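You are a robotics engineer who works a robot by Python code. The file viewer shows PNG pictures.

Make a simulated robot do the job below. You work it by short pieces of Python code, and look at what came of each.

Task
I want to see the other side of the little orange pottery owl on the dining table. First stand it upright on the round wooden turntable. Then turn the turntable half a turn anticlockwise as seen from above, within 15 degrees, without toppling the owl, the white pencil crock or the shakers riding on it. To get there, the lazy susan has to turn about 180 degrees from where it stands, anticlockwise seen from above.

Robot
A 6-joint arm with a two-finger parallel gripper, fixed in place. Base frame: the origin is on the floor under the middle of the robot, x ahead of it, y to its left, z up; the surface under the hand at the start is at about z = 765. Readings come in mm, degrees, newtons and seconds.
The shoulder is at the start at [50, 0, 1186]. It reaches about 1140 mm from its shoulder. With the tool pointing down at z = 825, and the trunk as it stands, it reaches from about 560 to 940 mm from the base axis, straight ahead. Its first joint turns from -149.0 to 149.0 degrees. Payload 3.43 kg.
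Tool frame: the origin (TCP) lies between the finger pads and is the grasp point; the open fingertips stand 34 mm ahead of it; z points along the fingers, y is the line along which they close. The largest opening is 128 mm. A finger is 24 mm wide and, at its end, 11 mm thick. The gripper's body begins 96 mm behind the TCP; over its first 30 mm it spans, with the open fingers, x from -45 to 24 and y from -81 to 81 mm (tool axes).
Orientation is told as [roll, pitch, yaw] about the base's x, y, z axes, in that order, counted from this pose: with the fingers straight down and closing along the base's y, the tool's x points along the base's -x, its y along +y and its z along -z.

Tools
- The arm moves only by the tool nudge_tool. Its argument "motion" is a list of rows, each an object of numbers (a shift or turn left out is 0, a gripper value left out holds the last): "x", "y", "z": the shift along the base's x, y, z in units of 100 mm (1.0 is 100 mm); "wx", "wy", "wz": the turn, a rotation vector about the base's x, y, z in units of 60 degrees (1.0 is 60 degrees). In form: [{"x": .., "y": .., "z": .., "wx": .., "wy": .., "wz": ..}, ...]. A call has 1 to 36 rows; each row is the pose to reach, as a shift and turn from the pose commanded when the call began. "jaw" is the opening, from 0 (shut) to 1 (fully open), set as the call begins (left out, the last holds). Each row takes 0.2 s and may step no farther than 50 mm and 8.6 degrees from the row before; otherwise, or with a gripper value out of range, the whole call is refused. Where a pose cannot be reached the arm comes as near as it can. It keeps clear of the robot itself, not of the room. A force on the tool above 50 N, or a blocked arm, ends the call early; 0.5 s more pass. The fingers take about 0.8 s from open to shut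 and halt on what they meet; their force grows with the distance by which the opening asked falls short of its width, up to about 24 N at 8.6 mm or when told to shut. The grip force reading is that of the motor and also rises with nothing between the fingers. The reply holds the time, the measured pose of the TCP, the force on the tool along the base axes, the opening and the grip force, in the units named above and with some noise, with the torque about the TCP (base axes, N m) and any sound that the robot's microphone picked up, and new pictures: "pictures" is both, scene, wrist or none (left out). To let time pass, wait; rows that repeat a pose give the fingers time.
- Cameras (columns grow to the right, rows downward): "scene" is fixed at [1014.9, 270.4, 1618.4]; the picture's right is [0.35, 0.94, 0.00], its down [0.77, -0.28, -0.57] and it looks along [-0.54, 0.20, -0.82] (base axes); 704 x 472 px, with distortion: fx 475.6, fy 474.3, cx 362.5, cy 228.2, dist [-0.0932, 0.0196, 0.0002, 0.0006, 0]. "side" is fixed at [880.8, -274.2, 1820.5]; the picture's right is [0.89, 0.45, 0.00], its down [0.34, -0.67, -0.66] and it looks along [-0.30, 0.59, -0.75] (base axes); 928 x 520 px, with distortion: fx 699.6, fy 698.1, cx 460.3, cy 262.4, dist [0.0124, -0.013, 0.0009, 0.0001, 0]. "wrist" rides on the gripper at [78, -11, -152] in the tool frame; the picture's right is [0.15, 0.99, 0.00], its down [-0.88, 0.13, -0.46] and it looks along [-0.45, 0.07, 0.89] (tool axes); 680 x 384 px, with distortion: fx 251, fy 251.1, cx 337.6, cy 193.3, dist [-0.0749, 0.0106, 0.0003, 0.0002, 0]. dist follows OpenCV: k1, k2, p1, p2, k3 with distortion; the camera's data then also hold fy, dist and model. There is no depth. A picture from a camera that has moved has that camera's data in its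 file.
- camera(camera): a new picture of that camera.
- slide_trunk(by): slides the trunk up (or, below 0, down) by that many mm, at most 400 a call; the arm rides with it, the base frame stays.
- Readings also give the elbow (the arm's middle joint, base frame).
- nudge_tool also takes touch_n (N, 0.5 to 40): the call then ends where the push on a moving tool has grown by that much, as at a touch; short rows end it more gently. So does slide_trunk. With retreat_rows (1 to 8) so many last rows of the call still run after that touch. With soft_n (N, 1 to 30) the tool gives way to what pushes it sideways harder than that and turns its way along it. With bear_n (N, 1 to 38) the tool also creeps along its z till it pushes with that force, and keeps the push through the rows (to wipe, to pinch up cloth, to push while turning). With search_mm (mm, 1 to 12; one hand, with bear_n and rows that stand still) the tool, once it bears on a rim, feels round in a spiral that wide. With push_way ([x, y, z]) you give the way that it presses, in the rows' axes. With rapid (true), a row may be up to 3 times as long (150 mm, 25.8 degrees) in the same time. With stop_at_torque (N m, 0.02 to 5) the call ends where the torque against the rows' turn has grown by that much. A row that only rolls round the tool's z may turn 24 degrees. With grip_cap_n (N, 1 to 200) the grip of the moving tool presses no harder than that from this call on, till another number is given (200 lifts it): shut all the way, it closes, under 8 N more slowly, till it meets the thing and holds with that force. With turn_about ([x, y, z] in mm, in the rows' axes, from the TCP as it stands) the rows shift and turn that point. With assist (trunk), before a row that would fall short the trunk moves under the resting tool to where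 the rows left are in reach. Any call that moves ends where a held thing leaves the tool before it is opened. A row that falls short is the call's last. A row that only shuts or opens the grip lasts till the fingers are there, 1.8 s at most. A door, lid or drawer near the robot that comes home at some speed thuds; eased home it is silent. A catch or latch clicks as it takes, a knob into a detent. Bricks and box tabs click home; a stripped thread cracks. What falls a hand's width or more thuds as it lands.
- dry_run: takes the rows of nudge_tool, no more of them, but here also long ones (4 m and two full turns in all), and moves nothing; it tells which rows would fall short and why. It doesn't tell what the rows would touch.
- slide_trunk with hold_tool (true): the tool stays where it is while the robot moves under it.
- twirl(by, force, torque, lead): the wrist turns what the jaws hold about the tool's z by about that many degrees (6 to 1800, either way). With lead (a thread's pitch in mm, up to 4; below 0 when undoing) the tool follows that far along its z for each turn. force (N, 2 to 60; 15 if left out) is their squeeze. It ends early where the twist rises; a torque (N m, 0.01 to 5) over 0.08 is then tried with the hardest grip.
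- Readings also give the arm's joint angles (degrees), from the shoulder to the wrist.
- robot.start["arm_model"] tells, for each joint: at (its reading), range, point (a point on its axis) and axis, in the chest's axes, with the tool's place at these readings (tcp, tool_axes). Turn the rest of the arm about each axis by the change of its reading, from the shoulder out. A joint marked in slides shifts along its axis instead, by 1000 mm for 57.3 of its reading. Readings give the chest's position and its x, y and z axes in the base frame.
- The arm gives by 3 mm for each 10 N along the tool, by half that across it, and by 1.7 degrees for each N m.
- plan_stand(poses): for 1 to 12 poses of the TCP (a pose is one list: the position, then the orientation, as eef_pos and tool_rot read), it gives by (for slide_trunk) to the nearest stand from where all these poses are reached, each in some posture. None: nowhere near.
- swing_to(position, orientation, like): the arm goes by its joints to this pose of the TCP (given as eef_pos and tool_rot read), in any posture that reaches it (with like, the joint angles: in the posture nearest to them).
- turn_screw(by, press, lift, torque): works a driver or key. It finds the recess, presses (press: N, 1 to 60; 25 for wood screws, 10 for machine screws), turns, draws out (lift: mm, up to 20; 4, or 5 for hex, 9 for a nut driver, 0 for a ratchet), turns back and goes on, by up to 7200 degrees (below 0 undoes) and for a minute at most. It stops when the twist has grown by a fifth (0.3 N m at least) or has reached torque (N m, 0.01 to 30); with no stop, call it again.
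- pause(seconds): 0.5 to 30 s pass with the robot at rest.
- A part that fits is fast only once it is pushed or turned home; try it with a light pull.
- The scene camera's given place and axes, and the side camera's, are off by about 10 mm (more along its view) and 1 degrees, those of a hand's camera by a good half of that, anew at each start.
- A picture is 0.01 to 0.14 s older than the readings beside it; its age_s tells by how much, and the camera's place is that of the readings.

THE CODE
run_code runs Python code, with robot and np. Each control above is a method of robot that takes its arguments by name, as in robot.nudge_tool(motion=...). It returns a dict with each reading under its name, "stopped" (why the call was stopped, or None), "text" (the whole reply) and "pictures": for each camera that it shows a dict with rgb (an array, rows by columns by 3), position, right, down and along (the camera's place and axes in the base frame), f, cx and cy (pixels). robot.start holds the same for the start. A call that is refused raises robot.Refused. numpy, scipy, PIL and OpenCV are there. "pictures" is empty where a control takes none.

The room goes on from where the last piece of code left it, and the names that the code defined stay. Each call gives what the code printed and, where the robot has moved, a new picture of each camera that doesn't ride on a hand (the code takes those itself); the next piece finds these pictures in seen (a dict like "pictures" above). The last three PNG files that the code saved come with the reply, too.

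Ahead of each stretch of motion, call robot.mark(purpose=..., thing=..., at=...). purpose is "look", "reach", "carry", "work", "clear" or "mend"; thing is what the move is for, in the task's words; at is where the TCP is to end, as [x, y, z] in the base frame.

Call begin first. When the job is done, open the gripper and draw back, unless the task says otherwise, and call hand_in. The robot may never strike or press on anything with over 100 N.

Request:
begin()

```text
The code runs in /workdir/runs/start0.
clock: 0.0
eef_pos: [313.8, 598.3, 1092.5]
tool_rot: [0.1, -0.1, 0.0]
contact_force: [-0.3, 0.8, 0.2]
moment: [-0.02, 0.03, -0.01]
grip_width: 127.7
finger_force: 0.0
joint angles: [-66.2, 103.1, 0.0, 8.7, 0.0, -103.1, 66.3]
elbow: [273.7, 510.9, 1312.4]
trunk travel left (down, up): [-661.0, 49.0]
chest position: [-0.2, -0.3, 1184.9]
chest axes: [[1.0, -0.0002, 0.0002], [0.0002, 1.0, -0.0001], [-0.0002, 0.0001, 1.0]]
at 0 s; pictures: scene, side
```

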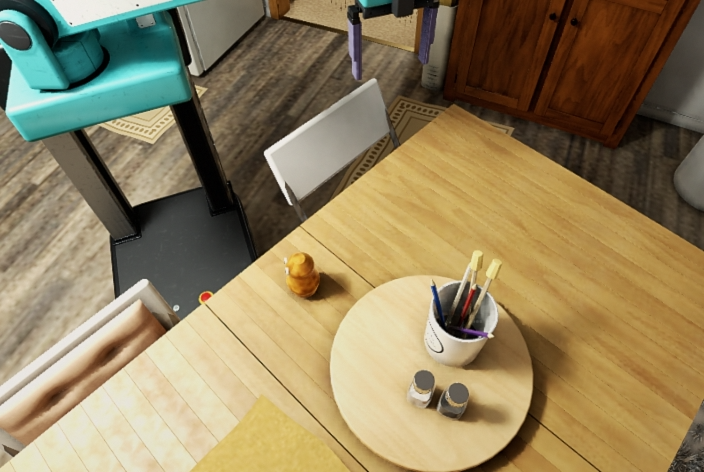

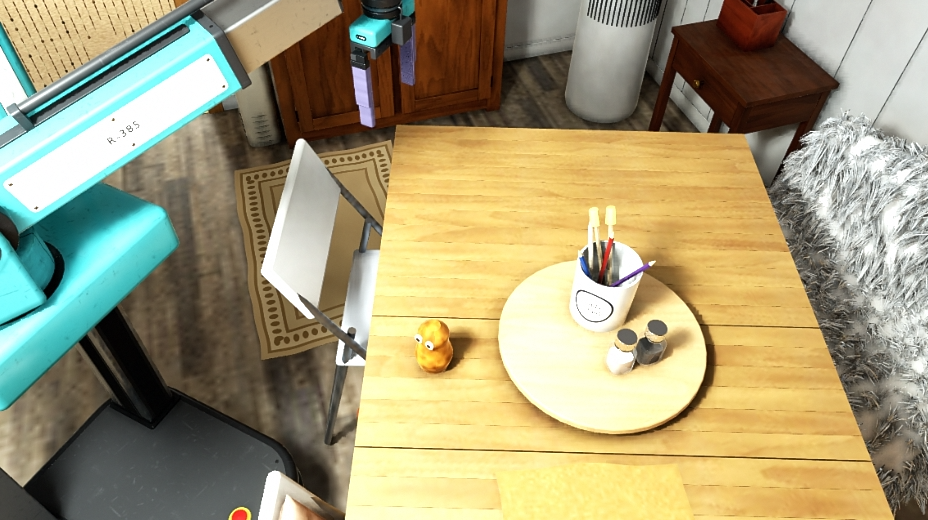

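```python
import cv2, json
from PIL import Image
S=robot.start
print({k:v for k,v in S.items() if k not in('pictures',)})
for k,p in S['pictures'].items():
    print(k,{a:b for a,b in p.items() if a!='rgb'})
def crop(p,box,s,name):
    im=Image.fromarray(p['rgb']).crop(box); im=im.resize((int(im.width*s),int(im.height*s)),Image.BICUBIC); im.save(name)
P0=S['pictures']
crop(P0['scene'],(260,220,560,472),4,'a.png')
crop(P0['side'],(390,190,730,450),4,'b.png')
w=robot.camera(camera='wrist')
print(w['text'])
W0=w['pictures']['wrist']
crop(W0,(0,0,680,384),2,'c.png')
```

```text
{'stopped': None, 'text': 'clock: 0.0\neef_pos: [313.8, 598.3, 1092.5]\ntool_rot: [0.1, -0.1, 0.0]\ncontact_force: [-0.3, 0.8, 0.2]\nmoment: [-0.02, 0.03, -0.01]\ngrip_width: 127.7\nfinger_force: 0.0\njoint angles: [-66.2, 103.1, 0.0, 8.7, 0.0, -103.1, 66.3]\nelbow: [273.7, 510.9, 1312.4]\ntrunk travel left (down, up): [-661.0, 49.0]\nchest position: [-0.2, -0.3, 1184.9]\nchest axes: [[1.0, -0.0002, 0.0002], [0.0002, 1.0, -0.0001], [-0.0002, 0.0001, 1.0]]', 'clock': 0.0, 'eef_pos': [313.8, 598.3, 1092.5], 'tool_rot': [0.1, -0.1, 0.0], 'contact_force': [-0.3, 0.8, 0.2], 'moment': [-0.02, 0.03, -0.01], 'grip_width': 127.7, 'finger_force': 0.0, 'joint angles': [-66.2, 103.1, 0.0, 8.7, 0.0, -103.1, 66.3], 'elbow': [273.7, 510.9, 1312.4], 'trunk travel left (down, up)': [-661.0, 49.0], 'chest position': [-0.2, -0.3, 1184.9], 'chest axes': [[1.0, -0.0002, 0.0002], [0.0002, 1.0, -0.0001], [-0.0002, 0.0001, 1.0]], 'arm_model': {'at': [-66.24, 103.08, 0.0, 8.71, 0.0, -103.08, 66.25], 'range': [[-147.0, 147.0], [38.0, 138.0], [0.0, 0.0], [0.0, 22.0], [-164.0, 164.0], [-115.0, 115.0], [-172.0, 172.0]], 'point': [[50.2, -0.1, -129.9], [50.2, -0.1, 0.1], [207.2, 356.5, 90.7], [274.7, 509.9, 129.6], [274.7, 509.9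, 129.6], [314.0, 599.0, 152.2], [314.0, 599.0, 87.2]], 'axis': [[-0.0002, 0.0001, -1.0], [0.9152, -0.4029, -0.0002], [0.0, 0.0, 0.0], [0.3925, 0.8915, 0.2263], [0.3925, 0.8915, 0.2263], [0.9152, -0.4029, -0.0001], [-0.0001, 0.0, -1.0]], 'slides': [False, False, False, True, False, False, False], 'tcp': [313.9, 599.0, -93.8], 'tool_axes': [[-1.0, 0.0002, 0.0001], [0.0002, 1.0, 0.0], [-0.0001, 0.0, -1.0]]}}
scene {'position': array([1014.9,  270.4, 1618.4]), 'right': array([0.3471, 0.9378, 0.    ]), 'down': array([ 0.7694, -0.2847, -0.5719]), 'along': array([-0.5363,  0.1985, -0.8204]), 'f': 475.6, 'cx': 362.5, 'cy': 228.2, 'fy': 474.3, 'dist': array([-0.0932,  0.0196,  0.0002,  0.0006,  0.    ]), 'model': 'radial', 'age_s': 0.1}
wrist {'position': array([ 235.2,  587.8, 1245.5]), 'right': array([-1.468e-01,  9.892e-01,  1.000e-04]), 'down': array([0.8805, 0.1306, 0.4558]), 'along': array([ 0.4508,  0.067 , -0.8901]), 'f': 251.0, 'cx': 337.6, 'cy': 193.3, 'fy': 251.1, 'dist': array([-0.0749,  0.0106,  0.0003,  0.0002,  0.    ]), 'model': 'radial', 'age_s': 0.035}
side {'position': array([ 880.8, -274.2, 1820.5]), 'right': array([0.892 , 0.4521, 0.    ]), 'down': array([ 0.3412, -0.6731, -0.6561]), 'along': array([-0.2966,  0.5852, -0.7547]), 'f': 699.6, 'cx': 460.3, 'cy': 262.4, 'fy': 698.1, 'dist': array([ 0.0124, -0.013 ,  0.0009,  0.0001,  0.    ]), 'model': 'radial', 'age_s': 0.05}
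taken
at 0 s; pictures: a.png, b.png, c.png
```

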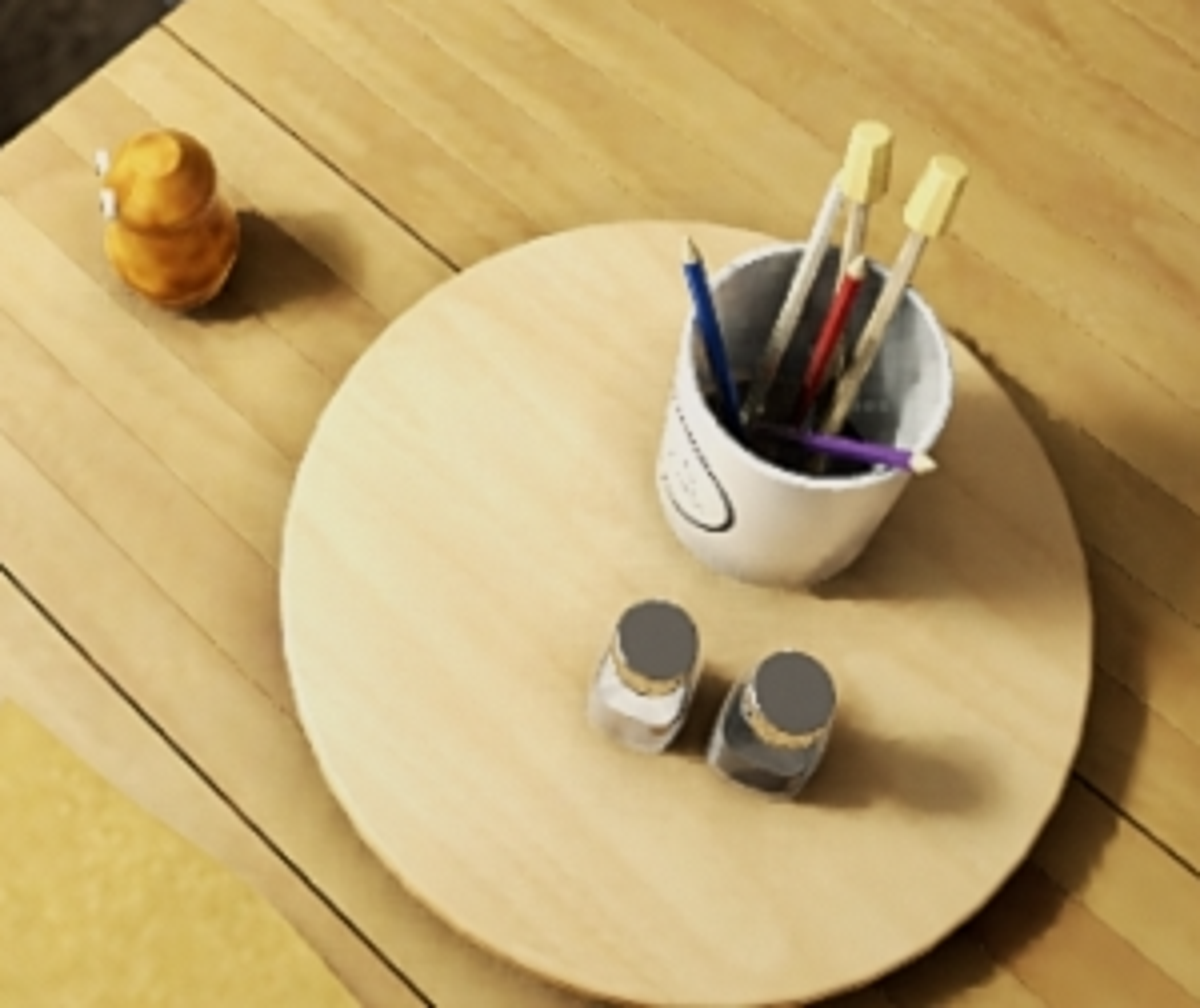

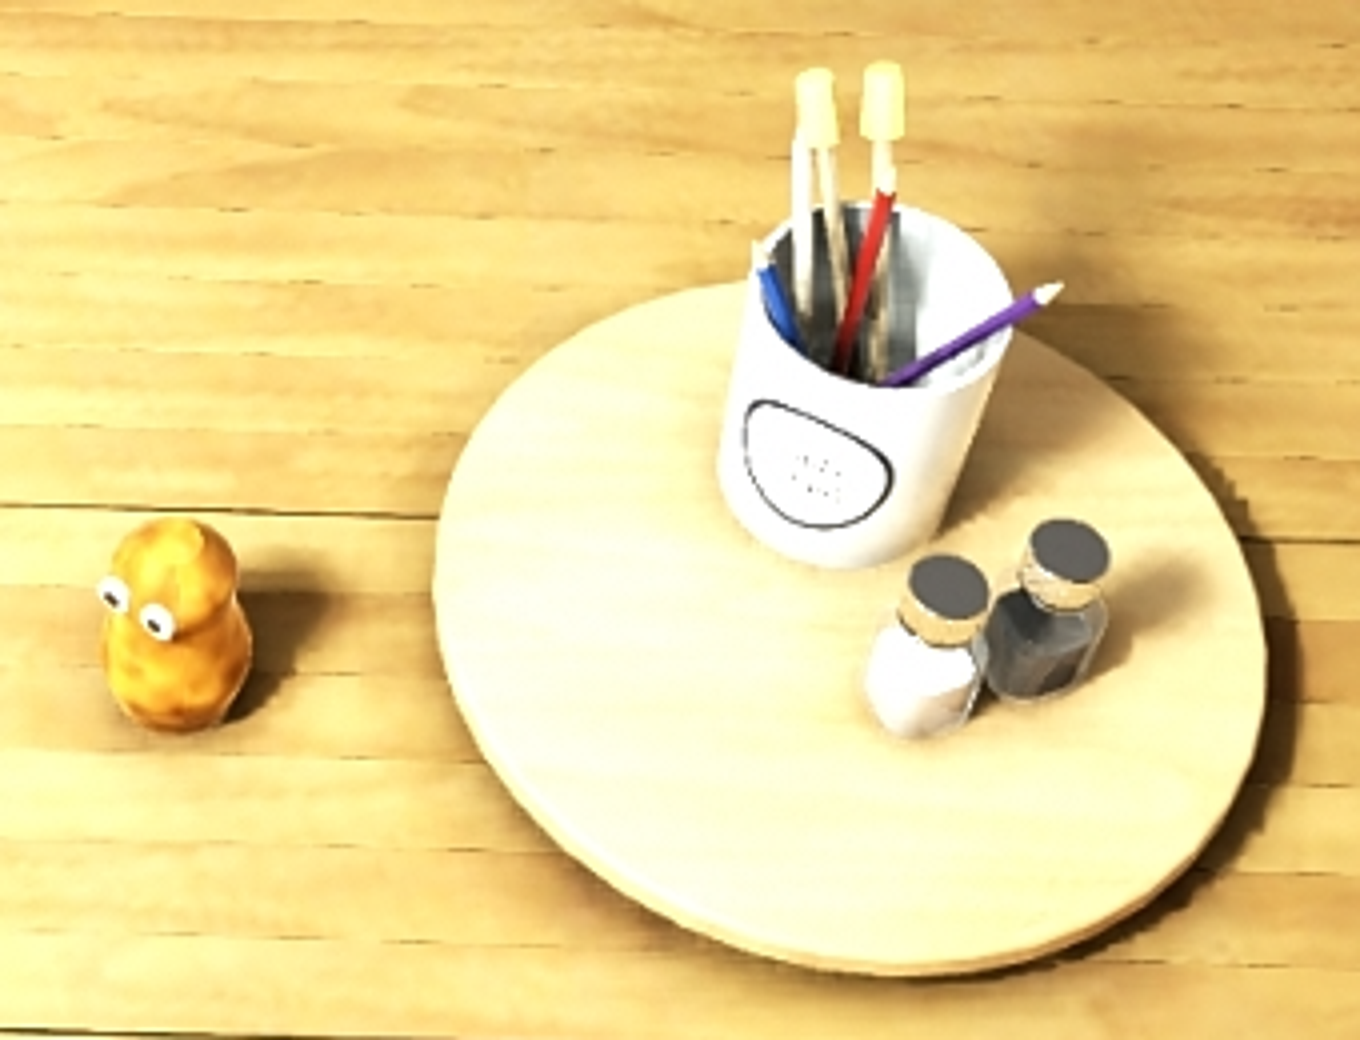

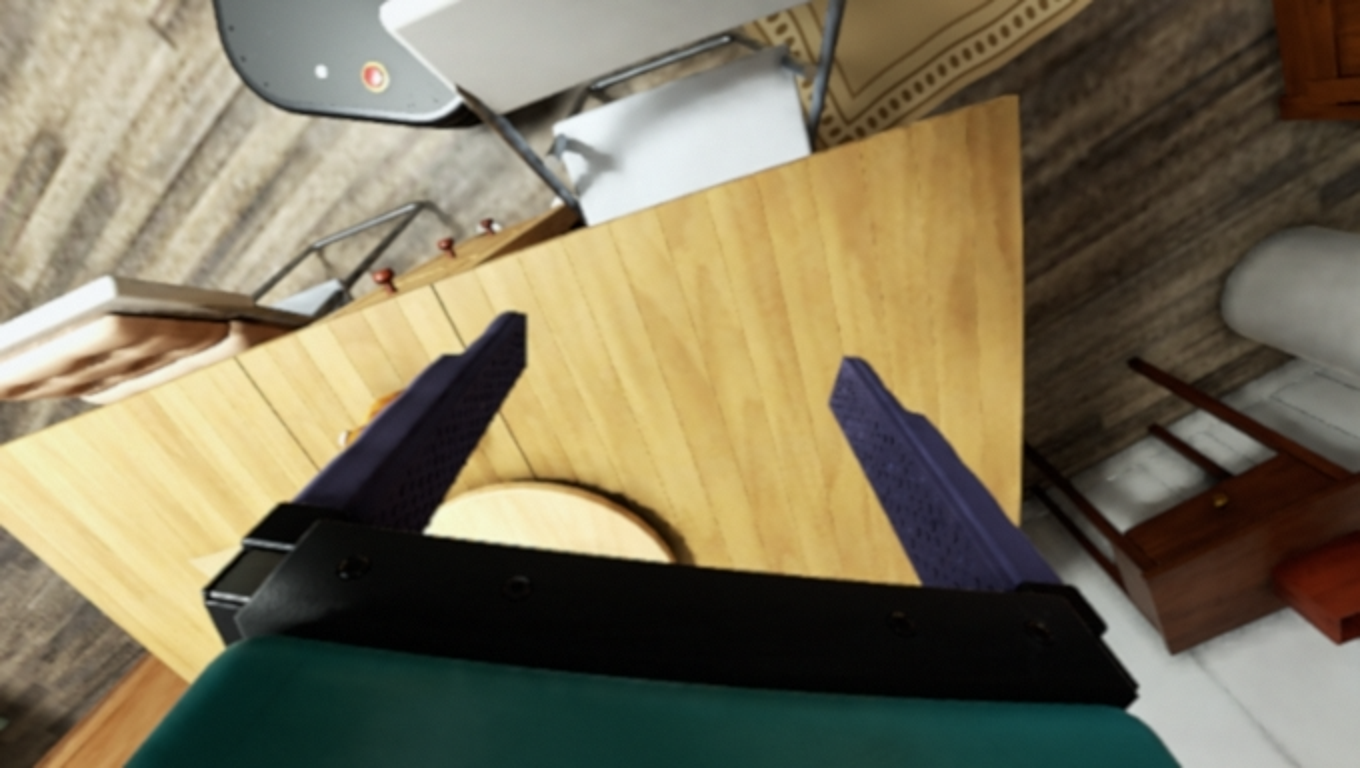

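```python
from scipy.optimize import least_squares
from scipy.spatial.transform import Rotation as Rot
def KR(p):
    K=np.array([[p['f'],0,p['cx']],[0,p.get('fy',p['f']),p['cy']],[0,0,1.]])
    R=np.array([p['right'],p['down'],p['along']],float)
    return K,R
def ray(p,uv):
    K,R=KR(p)
    n=cv2.undistortPointsIter(np.array(uv,float).reshape(-1,1,2),K,np.array(p['dist'],float),None,None,(3,50,1e-9)).reshape(-1,2)
    d=np.c_[n,np.ones(len(n))]@R
    return d/np.linalg.norm(d,axis=1)[:,None]
def onz(p,uv,z):
    d=ray(p,uv); o=np.array(p['position'],float)
    return o+d*((z-o[2])/d[:,2])[:,None]
def proj(p,X):
    K,R=KR(p)
    Xc=(np.array(X,float).reshape(-1,3)-p['position'])@R.T
    return cv2.projectPoints(Xc,np.zeros(3),np.zeros(3),K,np.array(p['dist'],float))[0].reshape(-1,2)
def tri(obs):
    A=np.zeros((3,3));b=np.zeros(3)
    L=[]
    for p,uv in obs:
        d=ray(p,uv)[0];M=np.eye(3)-np.outer(d,d);A+=M;b+=M@p['position'];L.append((M,p['position']))
    X=np.linalg.solve(A,b)
    return X,[float(np.linalg.norm(M@(X-o))) for M,o in L]
sc,sd=P0['scene'],P0['side']
a=lambda u,v:(260+u/4-.5,220+v/4-.5)
b=lambda u,v:(390+u/4-.5,190+v/4-.5)
c=lambda u,v:(u/2-.5,v/2-.5)
pts={'salt':(a(657,640),b(948,587)),'pep':(a(794,692),b(1069,551)),'purple':(a(936,465),b(1063,286)),'blue':(a(689,238),b(757,241)),
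'br1':(a(872,132),b(816,76)),'br2':(a(947,166),b(883,68)),'eyeL':(a(101,162),b(112,596)),'eyeR':(a(107,204),b(156,623)),'owltop':(a(160,153),b(182,541)),
'seam':(a(161,23),(371,316)),'corner':((453,104),(396,125))}
np.set_printoptions(precision=1,suppress=True)
for k,(u,v) in pts.items():
    print(k,*tri([(sc,u),(sd,v)]))
print(tri([(sc,(453,104)),(sd,(396,125)),(W0,c(1018,95))]))
print(tri([(sc,a(161,23)),(sd,(371,316)),(W0,c(432,284))]))
for p,uv in [(sc,[a(161,23),(453,104)]),(sd,[(371,316),(396,125)]),(W0,[c(432,284),c(1018,95)])]: print(onz(p,uv,765))
crop(sc,(0,0,704,472),2,'a.png');crop(sd,(0,0,928,520),2,'b.png')
```

```text
salt [828.4 443.5 865.6] [4.553453334775923, 4.553453334776008]
pep [867.  485.6 864.1] [3.872743989435357, 3.8727439894352367]
purple [826.5 550.2 946.7] [2.7868107640982553, 2.7868107640982256]
blue [710.1 499.7 963. ] [5.143227746160431, 5.14322774616051]
br1 [702.8 580.4 984.5] [4.483626590943224, 4.483626590943163]
br2 [725.4 602.9 980. ] [4.212578755264908, 4.212578755264825]
eyeL [515.  296.4 838.7] [7.496031994772163, 7.496031994772091]
eyeR [538.2 293.  838.2] [7.598926542766749, 7.598926542766787]
owltop [534.3 322.7 859.5] [6.288269574072401, 6.288269574072345]
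seam [376.2 355.8 744. ] [9.054496647761948, 9.054496647761932]
corner [131.8 866.2 753.7] [10.402761521866331, 10.402761521866609]
(array([148. , 858.6, 771. ]), [12.803475129576642, 13.001588786816825, 13.269003720667019])
(array([391.3, 355.4, 759.8]), [6.974134220481366, 16.147823177366785, 14.220260485367012])
[[401.6 350.1 765. ]
 [156.5 849.3 765. ]]
[[377.  349.7 765. ]
 [128.7 866.6 765. ]]
[[399.9 367.5 765. ]
 [152.8 875.4 765. ]]
at 0 s; pictures: a.png, b.png
```

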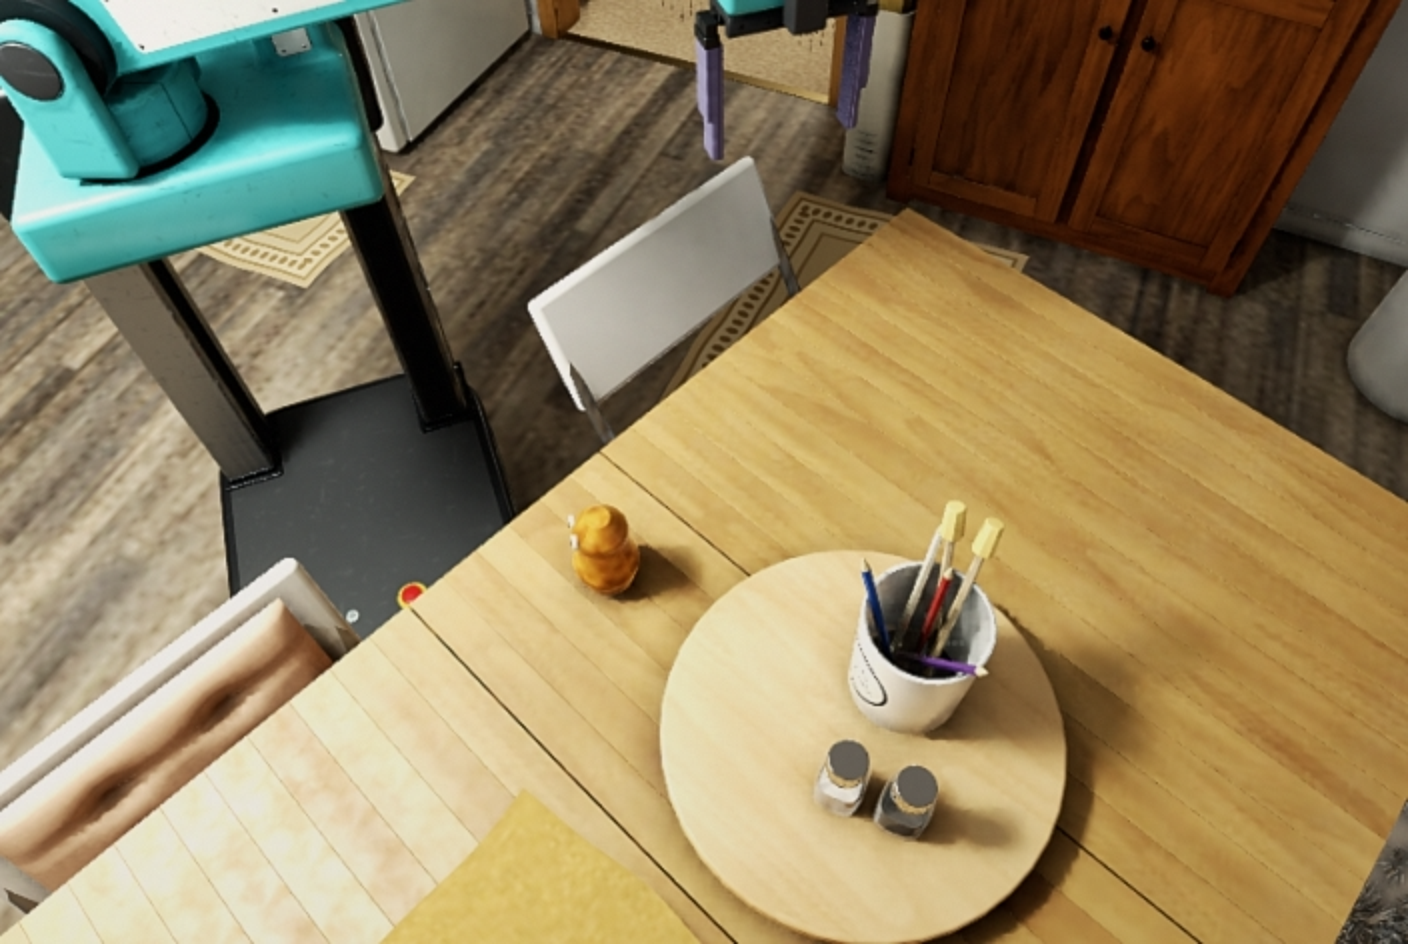

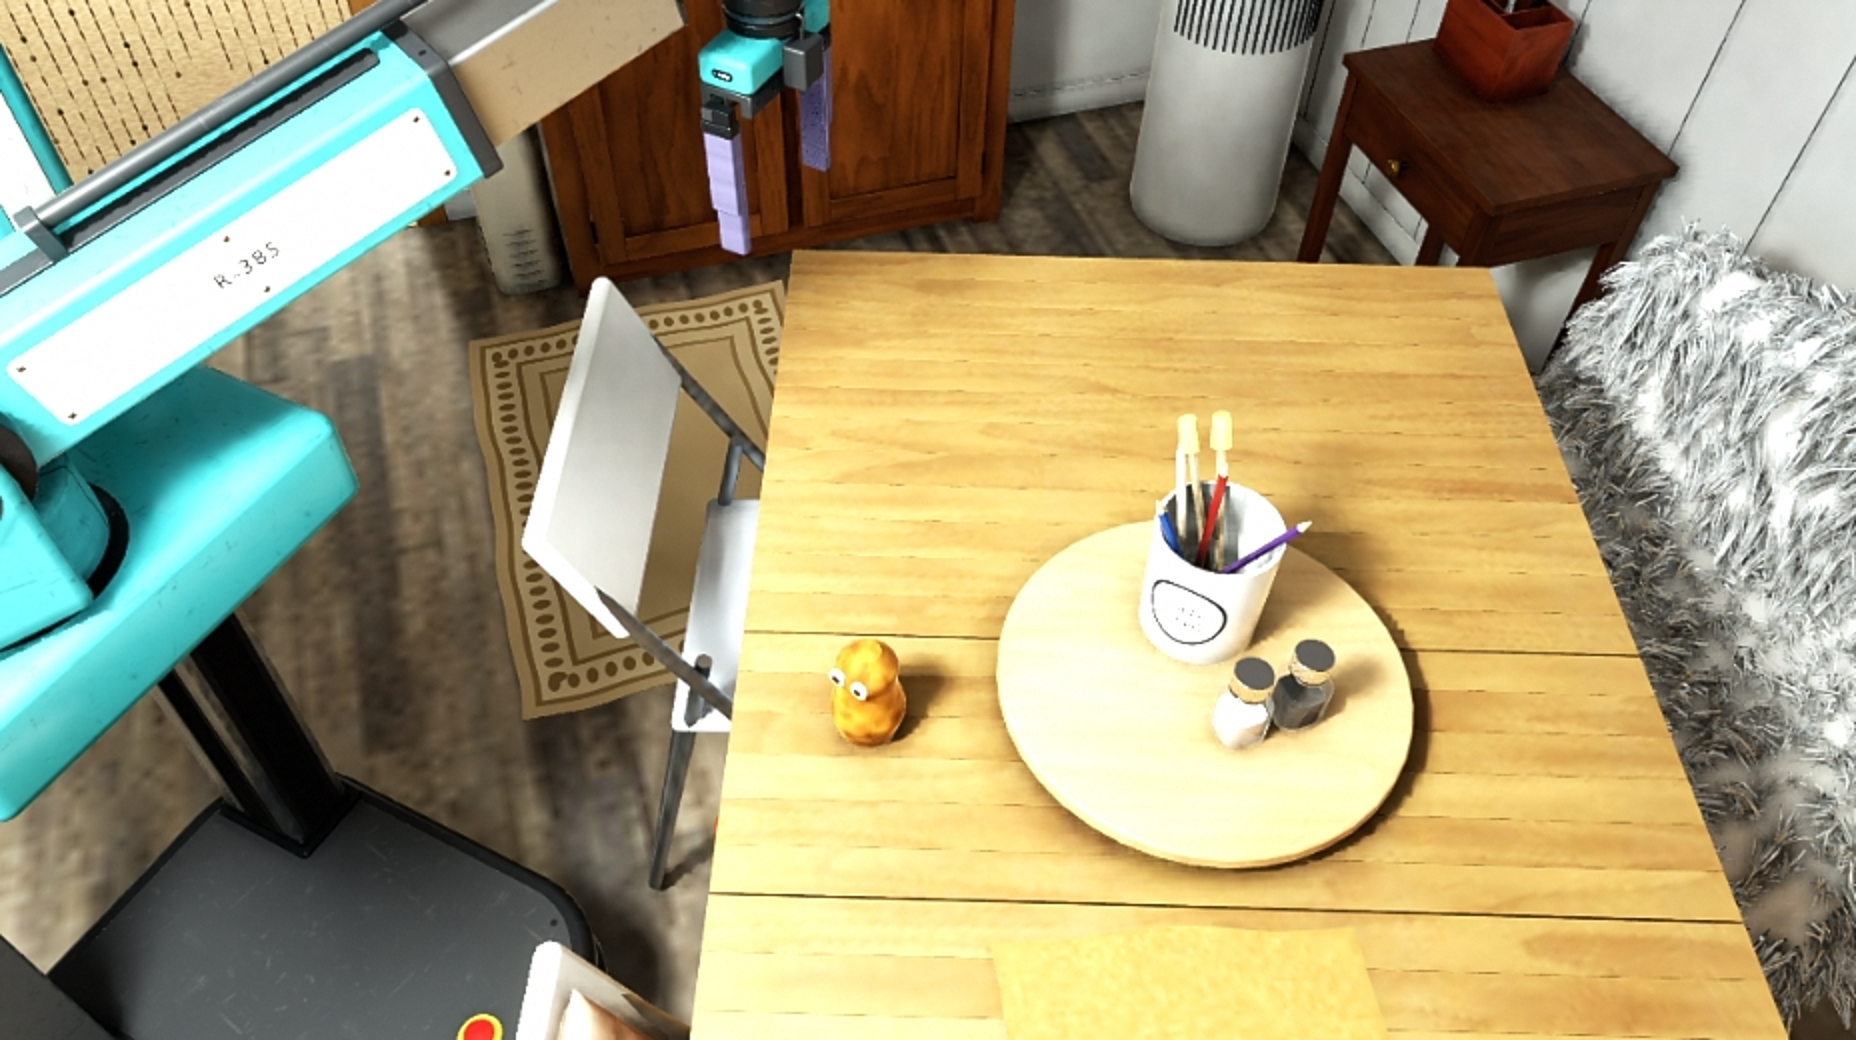

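```python
crop(sc,(335,0,455,90),10,'a.png');crop(sd,(335,20,435,135),10,'b.png');crop(W0,(210,140,490,260),5,'c.png')
T=np.array(S['eef_pos'])
for sy in(-1,1):
  for dy in (64,75):
    for dx in(-12,12):
        X=T+[dx,sy*dy,-34]
        print(sy,dy,dx,(proj(sc,X)[0]+.5-[335,0])*10,(proj(sd,X)[0]+.5-[335,20])*10,(proj(W0,X)[0]+.5-[210,140])*5)
```

```text
-1 64 -12 [280.2 693.9] [ 392.2 1045.3] [236.6  52.7]
-1 64 12 [324.7 767.5] [ 510.7 1084.3] [235.8 193. ]
-1 75 -12 [225.7 706.2] [ 358.9 1080.5] [166.3  43.3]
-1 75 12 [269.5 780.2] [ 477.8 1120. ] [169.  184.1]
1 64 -12 [892.5 557.6] [755.  660.7] [1035.5  164.8]
1 64 12 [944.7 627.1] [868.6 695.4] [995.4 294.1]
1 75 -12 [943.3 546.6] [784.2 629.7] [1099.9  174.3]
1 75 12 [996.1 615.7] [897.4 664. ] [1056.9  302.4]
at 0 s; pictures: a.png, b.png, c.png
```

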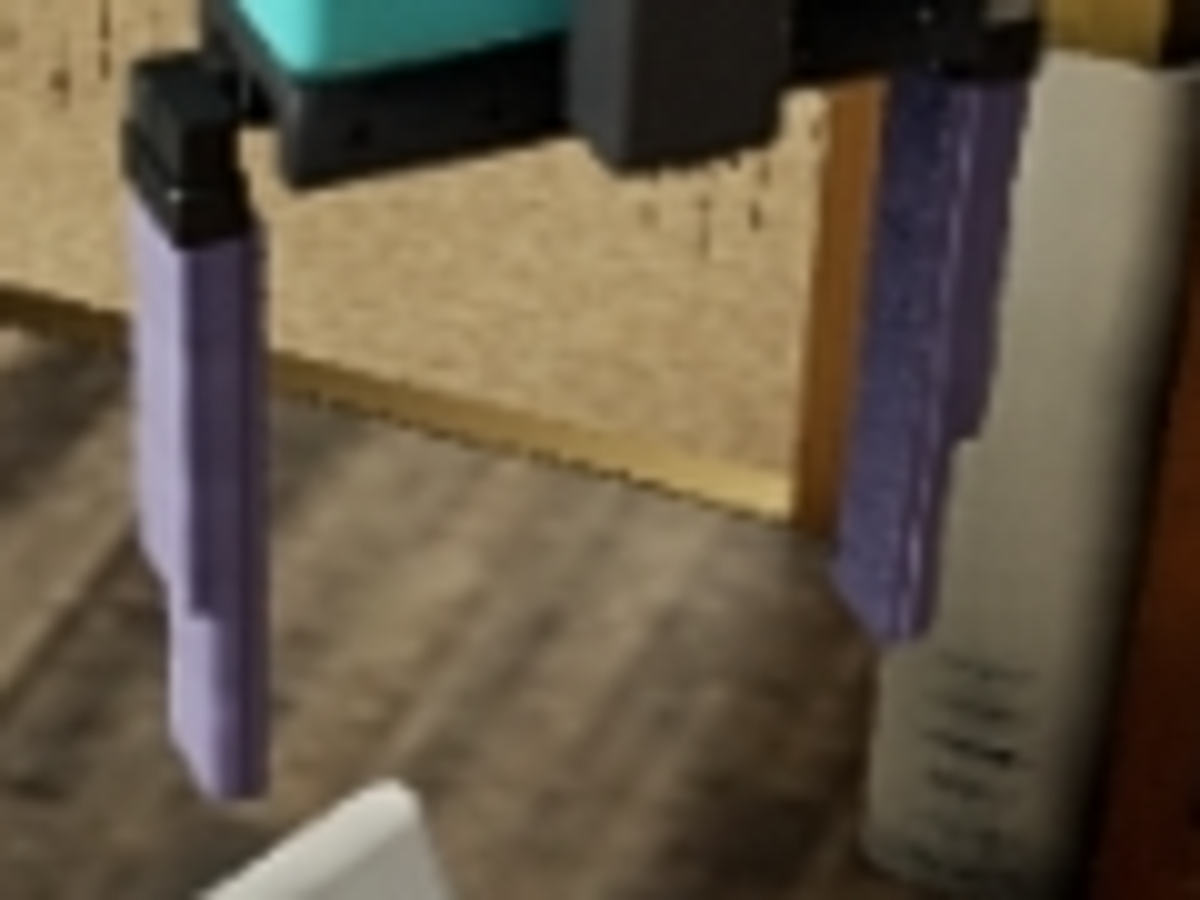

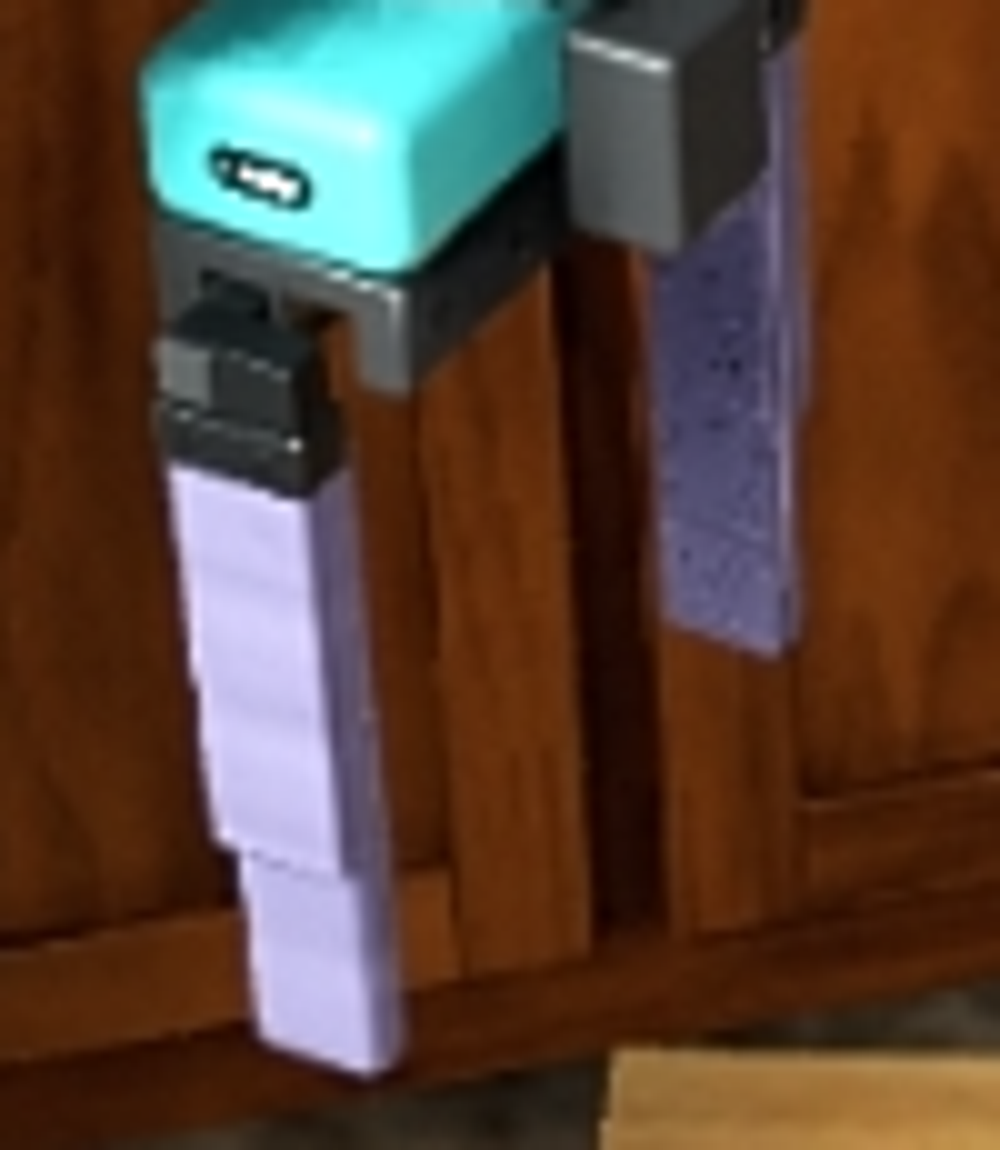

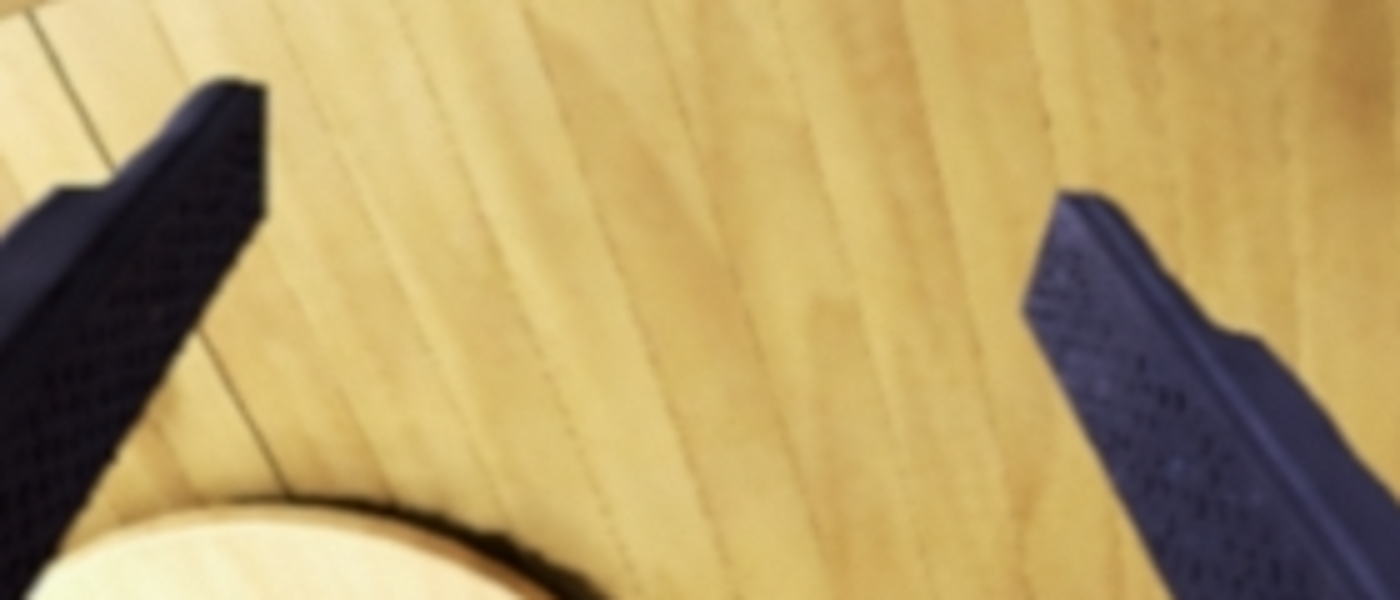

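```python
fa=lambda u,v:(335+u/10-.5,v/10-.5); fb=lambda u,v:(335+u/10-.5,20+v/10-.5); fc=lambda u,v:(210+u/5-.5,140+v/5-.5)
h=c
known=[('scene',sc,fa(268,795),T+[11,-64,-34]),('scene',sc,fa(212,802),T+[11,-75,-34]),('scene',sc,fa(170,732),T+[-11,-75,-34]),('scene',sc,fa(832,580),T+[-11,64,-34]),('scene',sc,fa(885,648),T+[11,64,-34]),
('side',sd,fb(258,1042),T+[-11,-75,-34]),('side',sd,fb(372,1080),T+[11,-75,-34]),('side',sd,fb(665,625),T+[-11,64,-34]),('side',sd,fb(778,660),T+[11,64,-34]),
('wrist',W0,fc(267,86),T+[-11,-64,-34]),('wrist',W0,fc(267,214),T+[11,-64,-34]),('wrist',W0,fc(1060,190),T+[-11,64,-34]),('wrist',W0,fc(1022,310),T+[11,64,-34])]
free={k:([('scene',sc,u),('side',sd,v)],None) for k,(u,v) in pts.items() if k not in('seam','corner')}
free['corner']=([('scene',sc,h(907,208)),('side',sd,h(792,250)),('wrist',W0,c(1018,95))],'t')
free['seam']=([('scene',sc,a(161,23)),('side',sd,h(744,631)),('wrist',W0,fc(28,10))],'t')
free['seam2']=([('scene',sc,h(411,608)),('side',sd,h(710,893)),('wrist',W0,c(236,356))],'t')
free['mat']=([('scene',sc,h(524,790)),('side',sd,h(991,939))],'t')
free['estop']=([('scene',sc,h(412,595)),('side',sd,h(480,1029)),('wrist',W0,c(373,76))],None)
free['chair1']=([('scene',sc,h(531,306)),('side',sd,h(527,541)),('wrist',W0,c(385,15))],None)
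free['chair2']=([('scene',sc,h(750,158)),('side',sd,h(601,279))],None)
def adj(p,d):
    q=dict(p);R=np.array([p['right'],p['down'],p['along']],float)
    q['position']=np.array(p['position'])+d[:3]@R
    R2=Rot.from_rotvec(np.radians(d[3:])).as_matrix()@R
    q['right'],q['down'],q['along']=R2
    return q
ix={'scene':0,'side':6,'wrist':12}
def BA(zt=(765,4)):
    keys=list(free)
    x0=np.r_[np.zeros(18),765,np.concatenate([tri([(p,u) for _,p,u in free[k][0]])[0] for k in keys])]
    def res(x):
        r=list(x[:18]/np.array([7,7,12,.7,.7,.7]*2+[4,4,6,.4,.4,.4]));r.append((x[18]-zt[0])/zt[1])
        for n,p,u,X in known: r+=list((proj(adj(p,x[ix[n]:ix[n]+6]),X)[0]-u)/1.0)
        for i,k in enumerate(keys):
            X=x[19+3*i:22+3*i]
            for n,p,u in free[k][0]: r+=list((proj(adj(p,x[ix[n]:ix[n]+6]),X)[0]-u)/(2 if 'chair' in k else .6))
            if free[k][1]=='t': r.append((X[2]-x[18])/.7)
        return np.array(r)
    s=least_squares(res,x0,loss='soft_l1')
    C=np.sqrt(np.diag(np.linalg.inv(s.jac.T@s.jac)))
    print('cost',s.cost,'n',len(s.fun),'max',abs(s.fun).max());print(np.round(s.x[:18].reshape(3,6),2),s.x[18],C[18])
    for i,k in enumerate(keys): print(k,s.x[19+3*i:22+3*i],C[19+3*i:22+3*i])
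    return {n:s.x[i:i+6] for n,i in ix.items()},{k:s.x[19+3*i:22+3*i] for i,k in enumerate(keys)}
D,X0=BA()
SC,SD=adj(sc,D['scene']),adj(sd,D['side'])
ea=[a(*u) for u in[(280,600),(296,480),(350,372),(460,271),(560,233),(660,220),(1000,385),(1065,500),(1093,640),(1075,765),(1000,890),(900,965),(520,958),(400,875),(310,735)]]
eb=[b(*u) for u in[(434,570),(450,480),(500,395),(600,322),(720,284),(1060,355),(1160,425),(1240,540),(1267,660),(1230,790),(1130,895),(1000,950),(880,960),(720,925),(580,835),(470,700)]]
ec=[fc(*u) for u in[(60,570),(150,532),(250,519),(350,526),(450,556),(520,595)]]
WW=adj(W0,D['wrist'])
def fitc(sets):
    def r(x): return np.concatenate([np.linalg.norm(onz(p,e,x[2])[:,:2]-x[:2],axis=1)-x[3] for p,e in sets])
    s=least_squares(r,[760,470,795,190]);print(s.x,s.fun);return s.x
fitc([(SC,ea),(SD,eb)]);fitc([(SC,ea),(SD,eb),(WW,ec)])
```

```text
cost 15.28468157915579 n 123 max 3.4783682041648
[[ 1.1  5.  -1.  -0.6 -0.3 -0.8]
 [ 2.8 -1.3 15.1  0.2 -0.7  0.3]
 [-2.6 -3.9 -1.6  0.1  0.5 -0.1]] 764.6799495372579 2.594378839665829
salt [837.  439.9 883.7] [3.8 3.4 4.3]
pep [875.1 480.2 883.2] [4.  3.6 4.6]
purple [835.7 544.8 961.2] [3.7 3.6 4.5]
blue [720.9 497.8 974.6] [3.1 2.9 3.7]
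br1 [714.  577.7 994.6] [3.  3.2 3.8]
br2 [736.5 599.5 990.4] [3.2 3.4 4. ]
eyeL [529.4 299.8 854.5] [2.8 2.8 3.5]
eyeR [552.  296.3 854.3] [2.9 2.9 3.5]
owltop [548.6 325.4 874.5] [2.9 2.7 3.7]
corner [151.9 867.8 764.7] [2.5 3.1 2.7]
seam [396.2 359.1 765. ] [2.2 2.5 2.6]
seam2 [509.  124.6 764.1] [3.1 3.8 2.8]
mat [727.3 187.7 764.9] [3.9 4.  2.7]
estop [203.2  51.  287.7] [5.1 5.4 7.8]
chair1 [172.2 342.4 788.8] [3.8 3.3 5.2]
chair2 [  3.6 695.9 789.1] [13.7 10.9 13.8]
[792.9 484.7 798.9 179.5] [ 0.1 -0.   0.   1.1 -0.   0.4 -0.3 -1.1 -0.5  0.7  0.8  0.3 -1.7 -0.
 -0.6  1.1  0.8  0.8 -0.9 -0.9 -2.1  1.7  1.5  1.  -1.2 -1.1  0.5  1.5
  1.4 -2.  -1.1]
[791.9 486.8 794.6 180.5] [ 1.1  0.9  0.7  1.5 -0.   0.2 -1.4 -2.2 -1.4 -0.   0.3  0.1 -1.   0.8
  0.5 -0.1 -0.2  0.1 -1.2 -0.7 -1.1  2.8  2.5  1.7 -0.9 -1.3 -0.   0.6
  0.2 -3.4 -2.5 -0.2  0.2  0.6  1.8  1.5 -0.2]
at 0 s; pictures: none, as the robot has not moved
```

```python
def overlay(p,curves,box,s,name):
    im=Image.fromarray(p['rgb']).crop(box); im=np.array(im.resize((int(im.width*s),int(im.height*s)),Image.BICUBIC))
    for X in curves:
        uv=(proj(p,X)+.5-box[:2])*s
        cv2.polylines(im,[uv.round().astype(np.int32)],False,(0,60,255),1,cv2.LINE_AA)
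    Image.fromarray(im).save(name)
def circ(x,y,z,r):
    t=np.linspace(0,2*np.pi,90);return np.c_[x+r*np.cos(t),y+r*np.sin(t),np.full(90,z)]
ox,oy=547,324
cs=[circ(ox,oy,765,22),circ(ox,oy,800,31),circ(ox,oy,850,26),circ(ox,oy,874,9)]
overlay(SC,cs,(270,240,335,310),12,'a.png');overlay(SD,cs,(400,308,470,385),12,'b.png')
def R_of(rpy): return Rot.from_euler('xyz',rpy,degrees=True)
Cc=np.array([792,485.]);ZT=797
def turnpose(th,r=160,tilt=20,z=ZT,C=Cc):
    R=Rot.from_euler('z',th-180,degrees=True)*Rot.from_euler('y',-tilt,degrees=True)
    tip=np.r_[C+r*np.array([np.cos(np.radians(th)),np.sin(np.radians(th))]),z]
    return tip-R.apply([-11,0,-34]),R
for th in (120,135,150,210,300,315,330):
    p,R=turnpose(th);wc=p+R.apply([0,0,246])
    print(th,p,R.as_euler('xyz',degrees=True),wc,np.linalg.norm(wc-[50,0,1185]),robot.plan_stand(poses=[list(p)+list(R.as_euler('xyz',degrees=True))])['text'])
```

```text
120 [711.4 624.7 832.7] [  0. -20. -60.] [ 669.3  697.5 1063.9] 940.61596344006 by: None
135 [677.9 599.1 832.7] [  0. -20. -45.] [ 618.5  658.5 1063.9] 878.3470295070387 by: None
150 [652.3 565.6 832.7] [  0. -20. -30.] [ 579.5  607.7 1063.9] 815.0506603433979 by: -100.0
210 [652.3 404.4 832.7] [  0. -20.  30.] [ 579.5  362.3 1063.9] 652.8716782513568 by: 0.0
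300 [872.6 345.3 832.7] [  0. -20. 120.] [ 914.7  272.5 1063.9] 914.676111954267 by: None
315 [906.1 370.9 832.7] [  0. -20. 135.] [ 965.5  311.5 1063.9] 974.6267368660723 by: None
330 [931.7 404.4 832.7] [  0. -20. 150.] [1004.5  362.3 1063.9] 1028.1455157378443 by: None
at 0 s; pictures: scene, side, a.png, b.png
```

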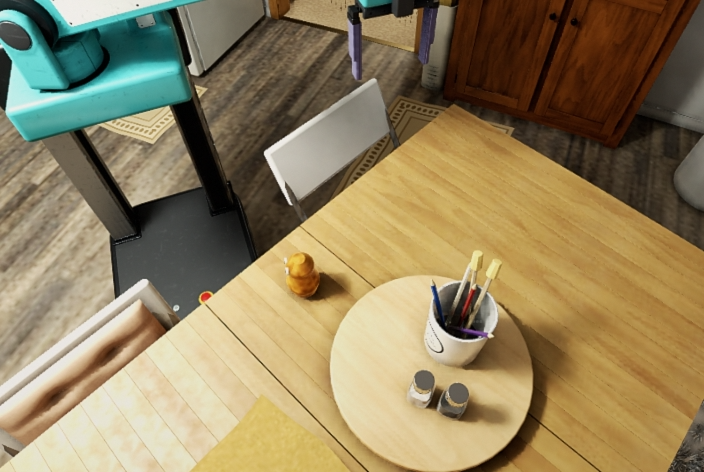

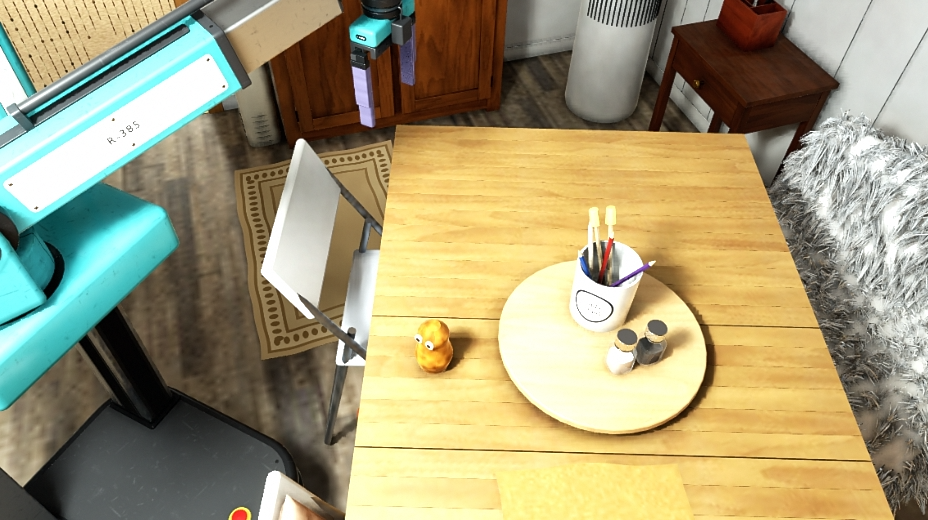

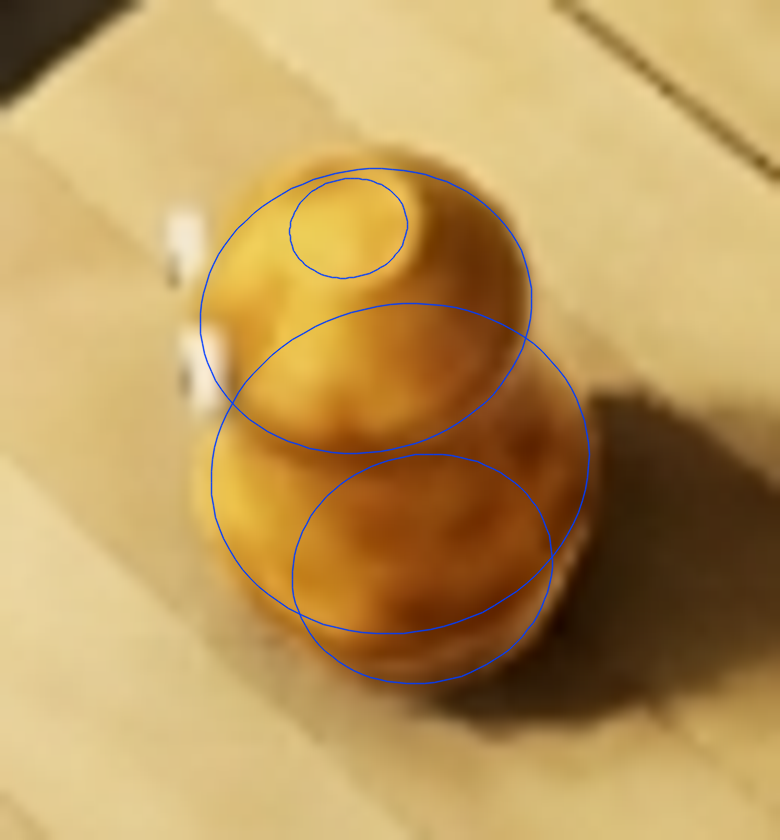

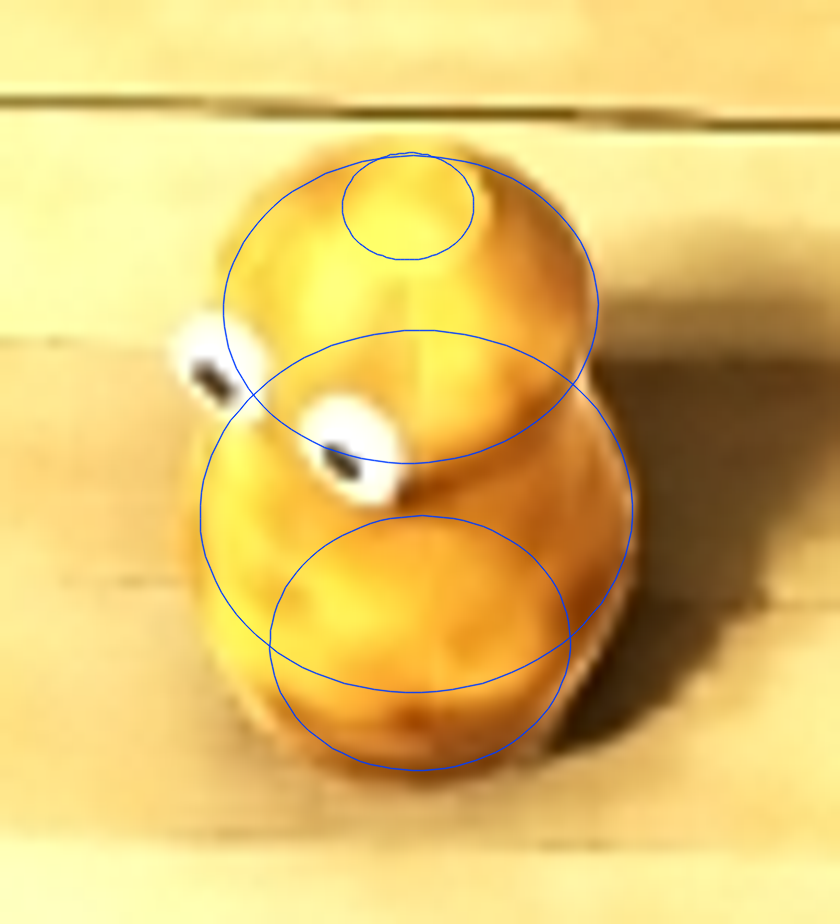

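```python
from scipy.interpolate import CubicSpline, PchipInterpolator
from scipy.spatial.transform import Slerp
last=S
def cur(): return np.array(last['eef_pos'],float),R_of(last['tool_rot'])
def rows_of(poses,base=None):
    p0,R0=base or cur();out=[]
    for p,R in poses:
        d=(np.array(p)-p0)/100;w=np.degrees((R*R0.inv()).as_rotvec())/60
        out.append(dict(zip(('x','y','z','wx','wy','wz'),map(float,np.r_[d,w]))))
    return out
def bez(P,t):
    P=[np.array(p,float) for p in P]
    while len(P)>1: P=[(1-t)*u+t*v for u,v in zip(P,P[1:])]
    return P[0]
ease=lambda t:t*t*(3-2*t)
def path(ctrl,R1,n,base=None):
    p0,R0=base or cur();sl=Slerp([0,1],Rot.concatenate([R0,R1]))
    return [(bez([p0]+list(ctrl),ease(t)),sl(ease(t))) for t in np.arange(1,n+1)/n]
def go(poses,**k):
    global last
    last=robot.nudge_tool(motion=rows_of(poses),**k);print(last['text']);return last
TH0=128
def tpose(th,dz=0,r=160,C=None,z=None):
    C=Cc if C is None else C; z=ZT if z is None else z
    ld=213+(th-213)*0.62   # direction in which the hand leans
    R=Rot.from_euler('z',ld-180,degrees=True)*Rot.from_euler('y',-26,degrees=True)
    tip=np.r_[C+r*np.array([np.cos(np.radians(th)),np.sin(np.radians(th))]),z+dz]
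    return tip-R.apply([-11,0,-34]),R
RG=R_of([0,0,60])
plan=[([547,324,950],RG),([547,324,815],RG),([640,360,890],RG),([729,395,847],RG),([700,370,960],RG),tpose(TH0,40)]+[tpose(t) for t in np.linspace(TH0,TH0+195,14)]
print(robot.dry_run(motion=rows_of(plan))['text'])
for t in (TH0,218,TH0+180,TH0+195):
    p,R=tpose(t);wc=p+R.apply([0,0,246]);print(t,p,R.as_euler('xyz',degrees=True),wc,np.linalg.norm(wc-[50,0,1185]))
```

```text
would fall short: row 20 (row 20: joint 3 at its end (1 is at the shoulder); short by 36.0 mm and 8.0 degrees; no clear posture reaches the last pose from here; it does with the tool turned by [5.0, -26.0, -13.0] degrees about the base axes; with assist the robot looks for a place from which the rows are in reach)
128 [688.8 612.8 832.4] [  0.  -26.  -19.7] [ 587.2  649.1 1053.5] 852.812703237697
218 [661.9 383.5 832.4] [  0.  -26.   36.1] [ 574.7  320.  1053.5] 628.520654957455
308 [890.7 353.9 832.4] [  0.  -26.   91.9] [ 894.2  246.1 1053.5] 889.1720981823019
323 [920.8 383.8 832.4] [  0.  -26.  101.2] [ 941.7  278.  1053.5] 943.2468070529623
at 0 s; pictures: scene, side
```

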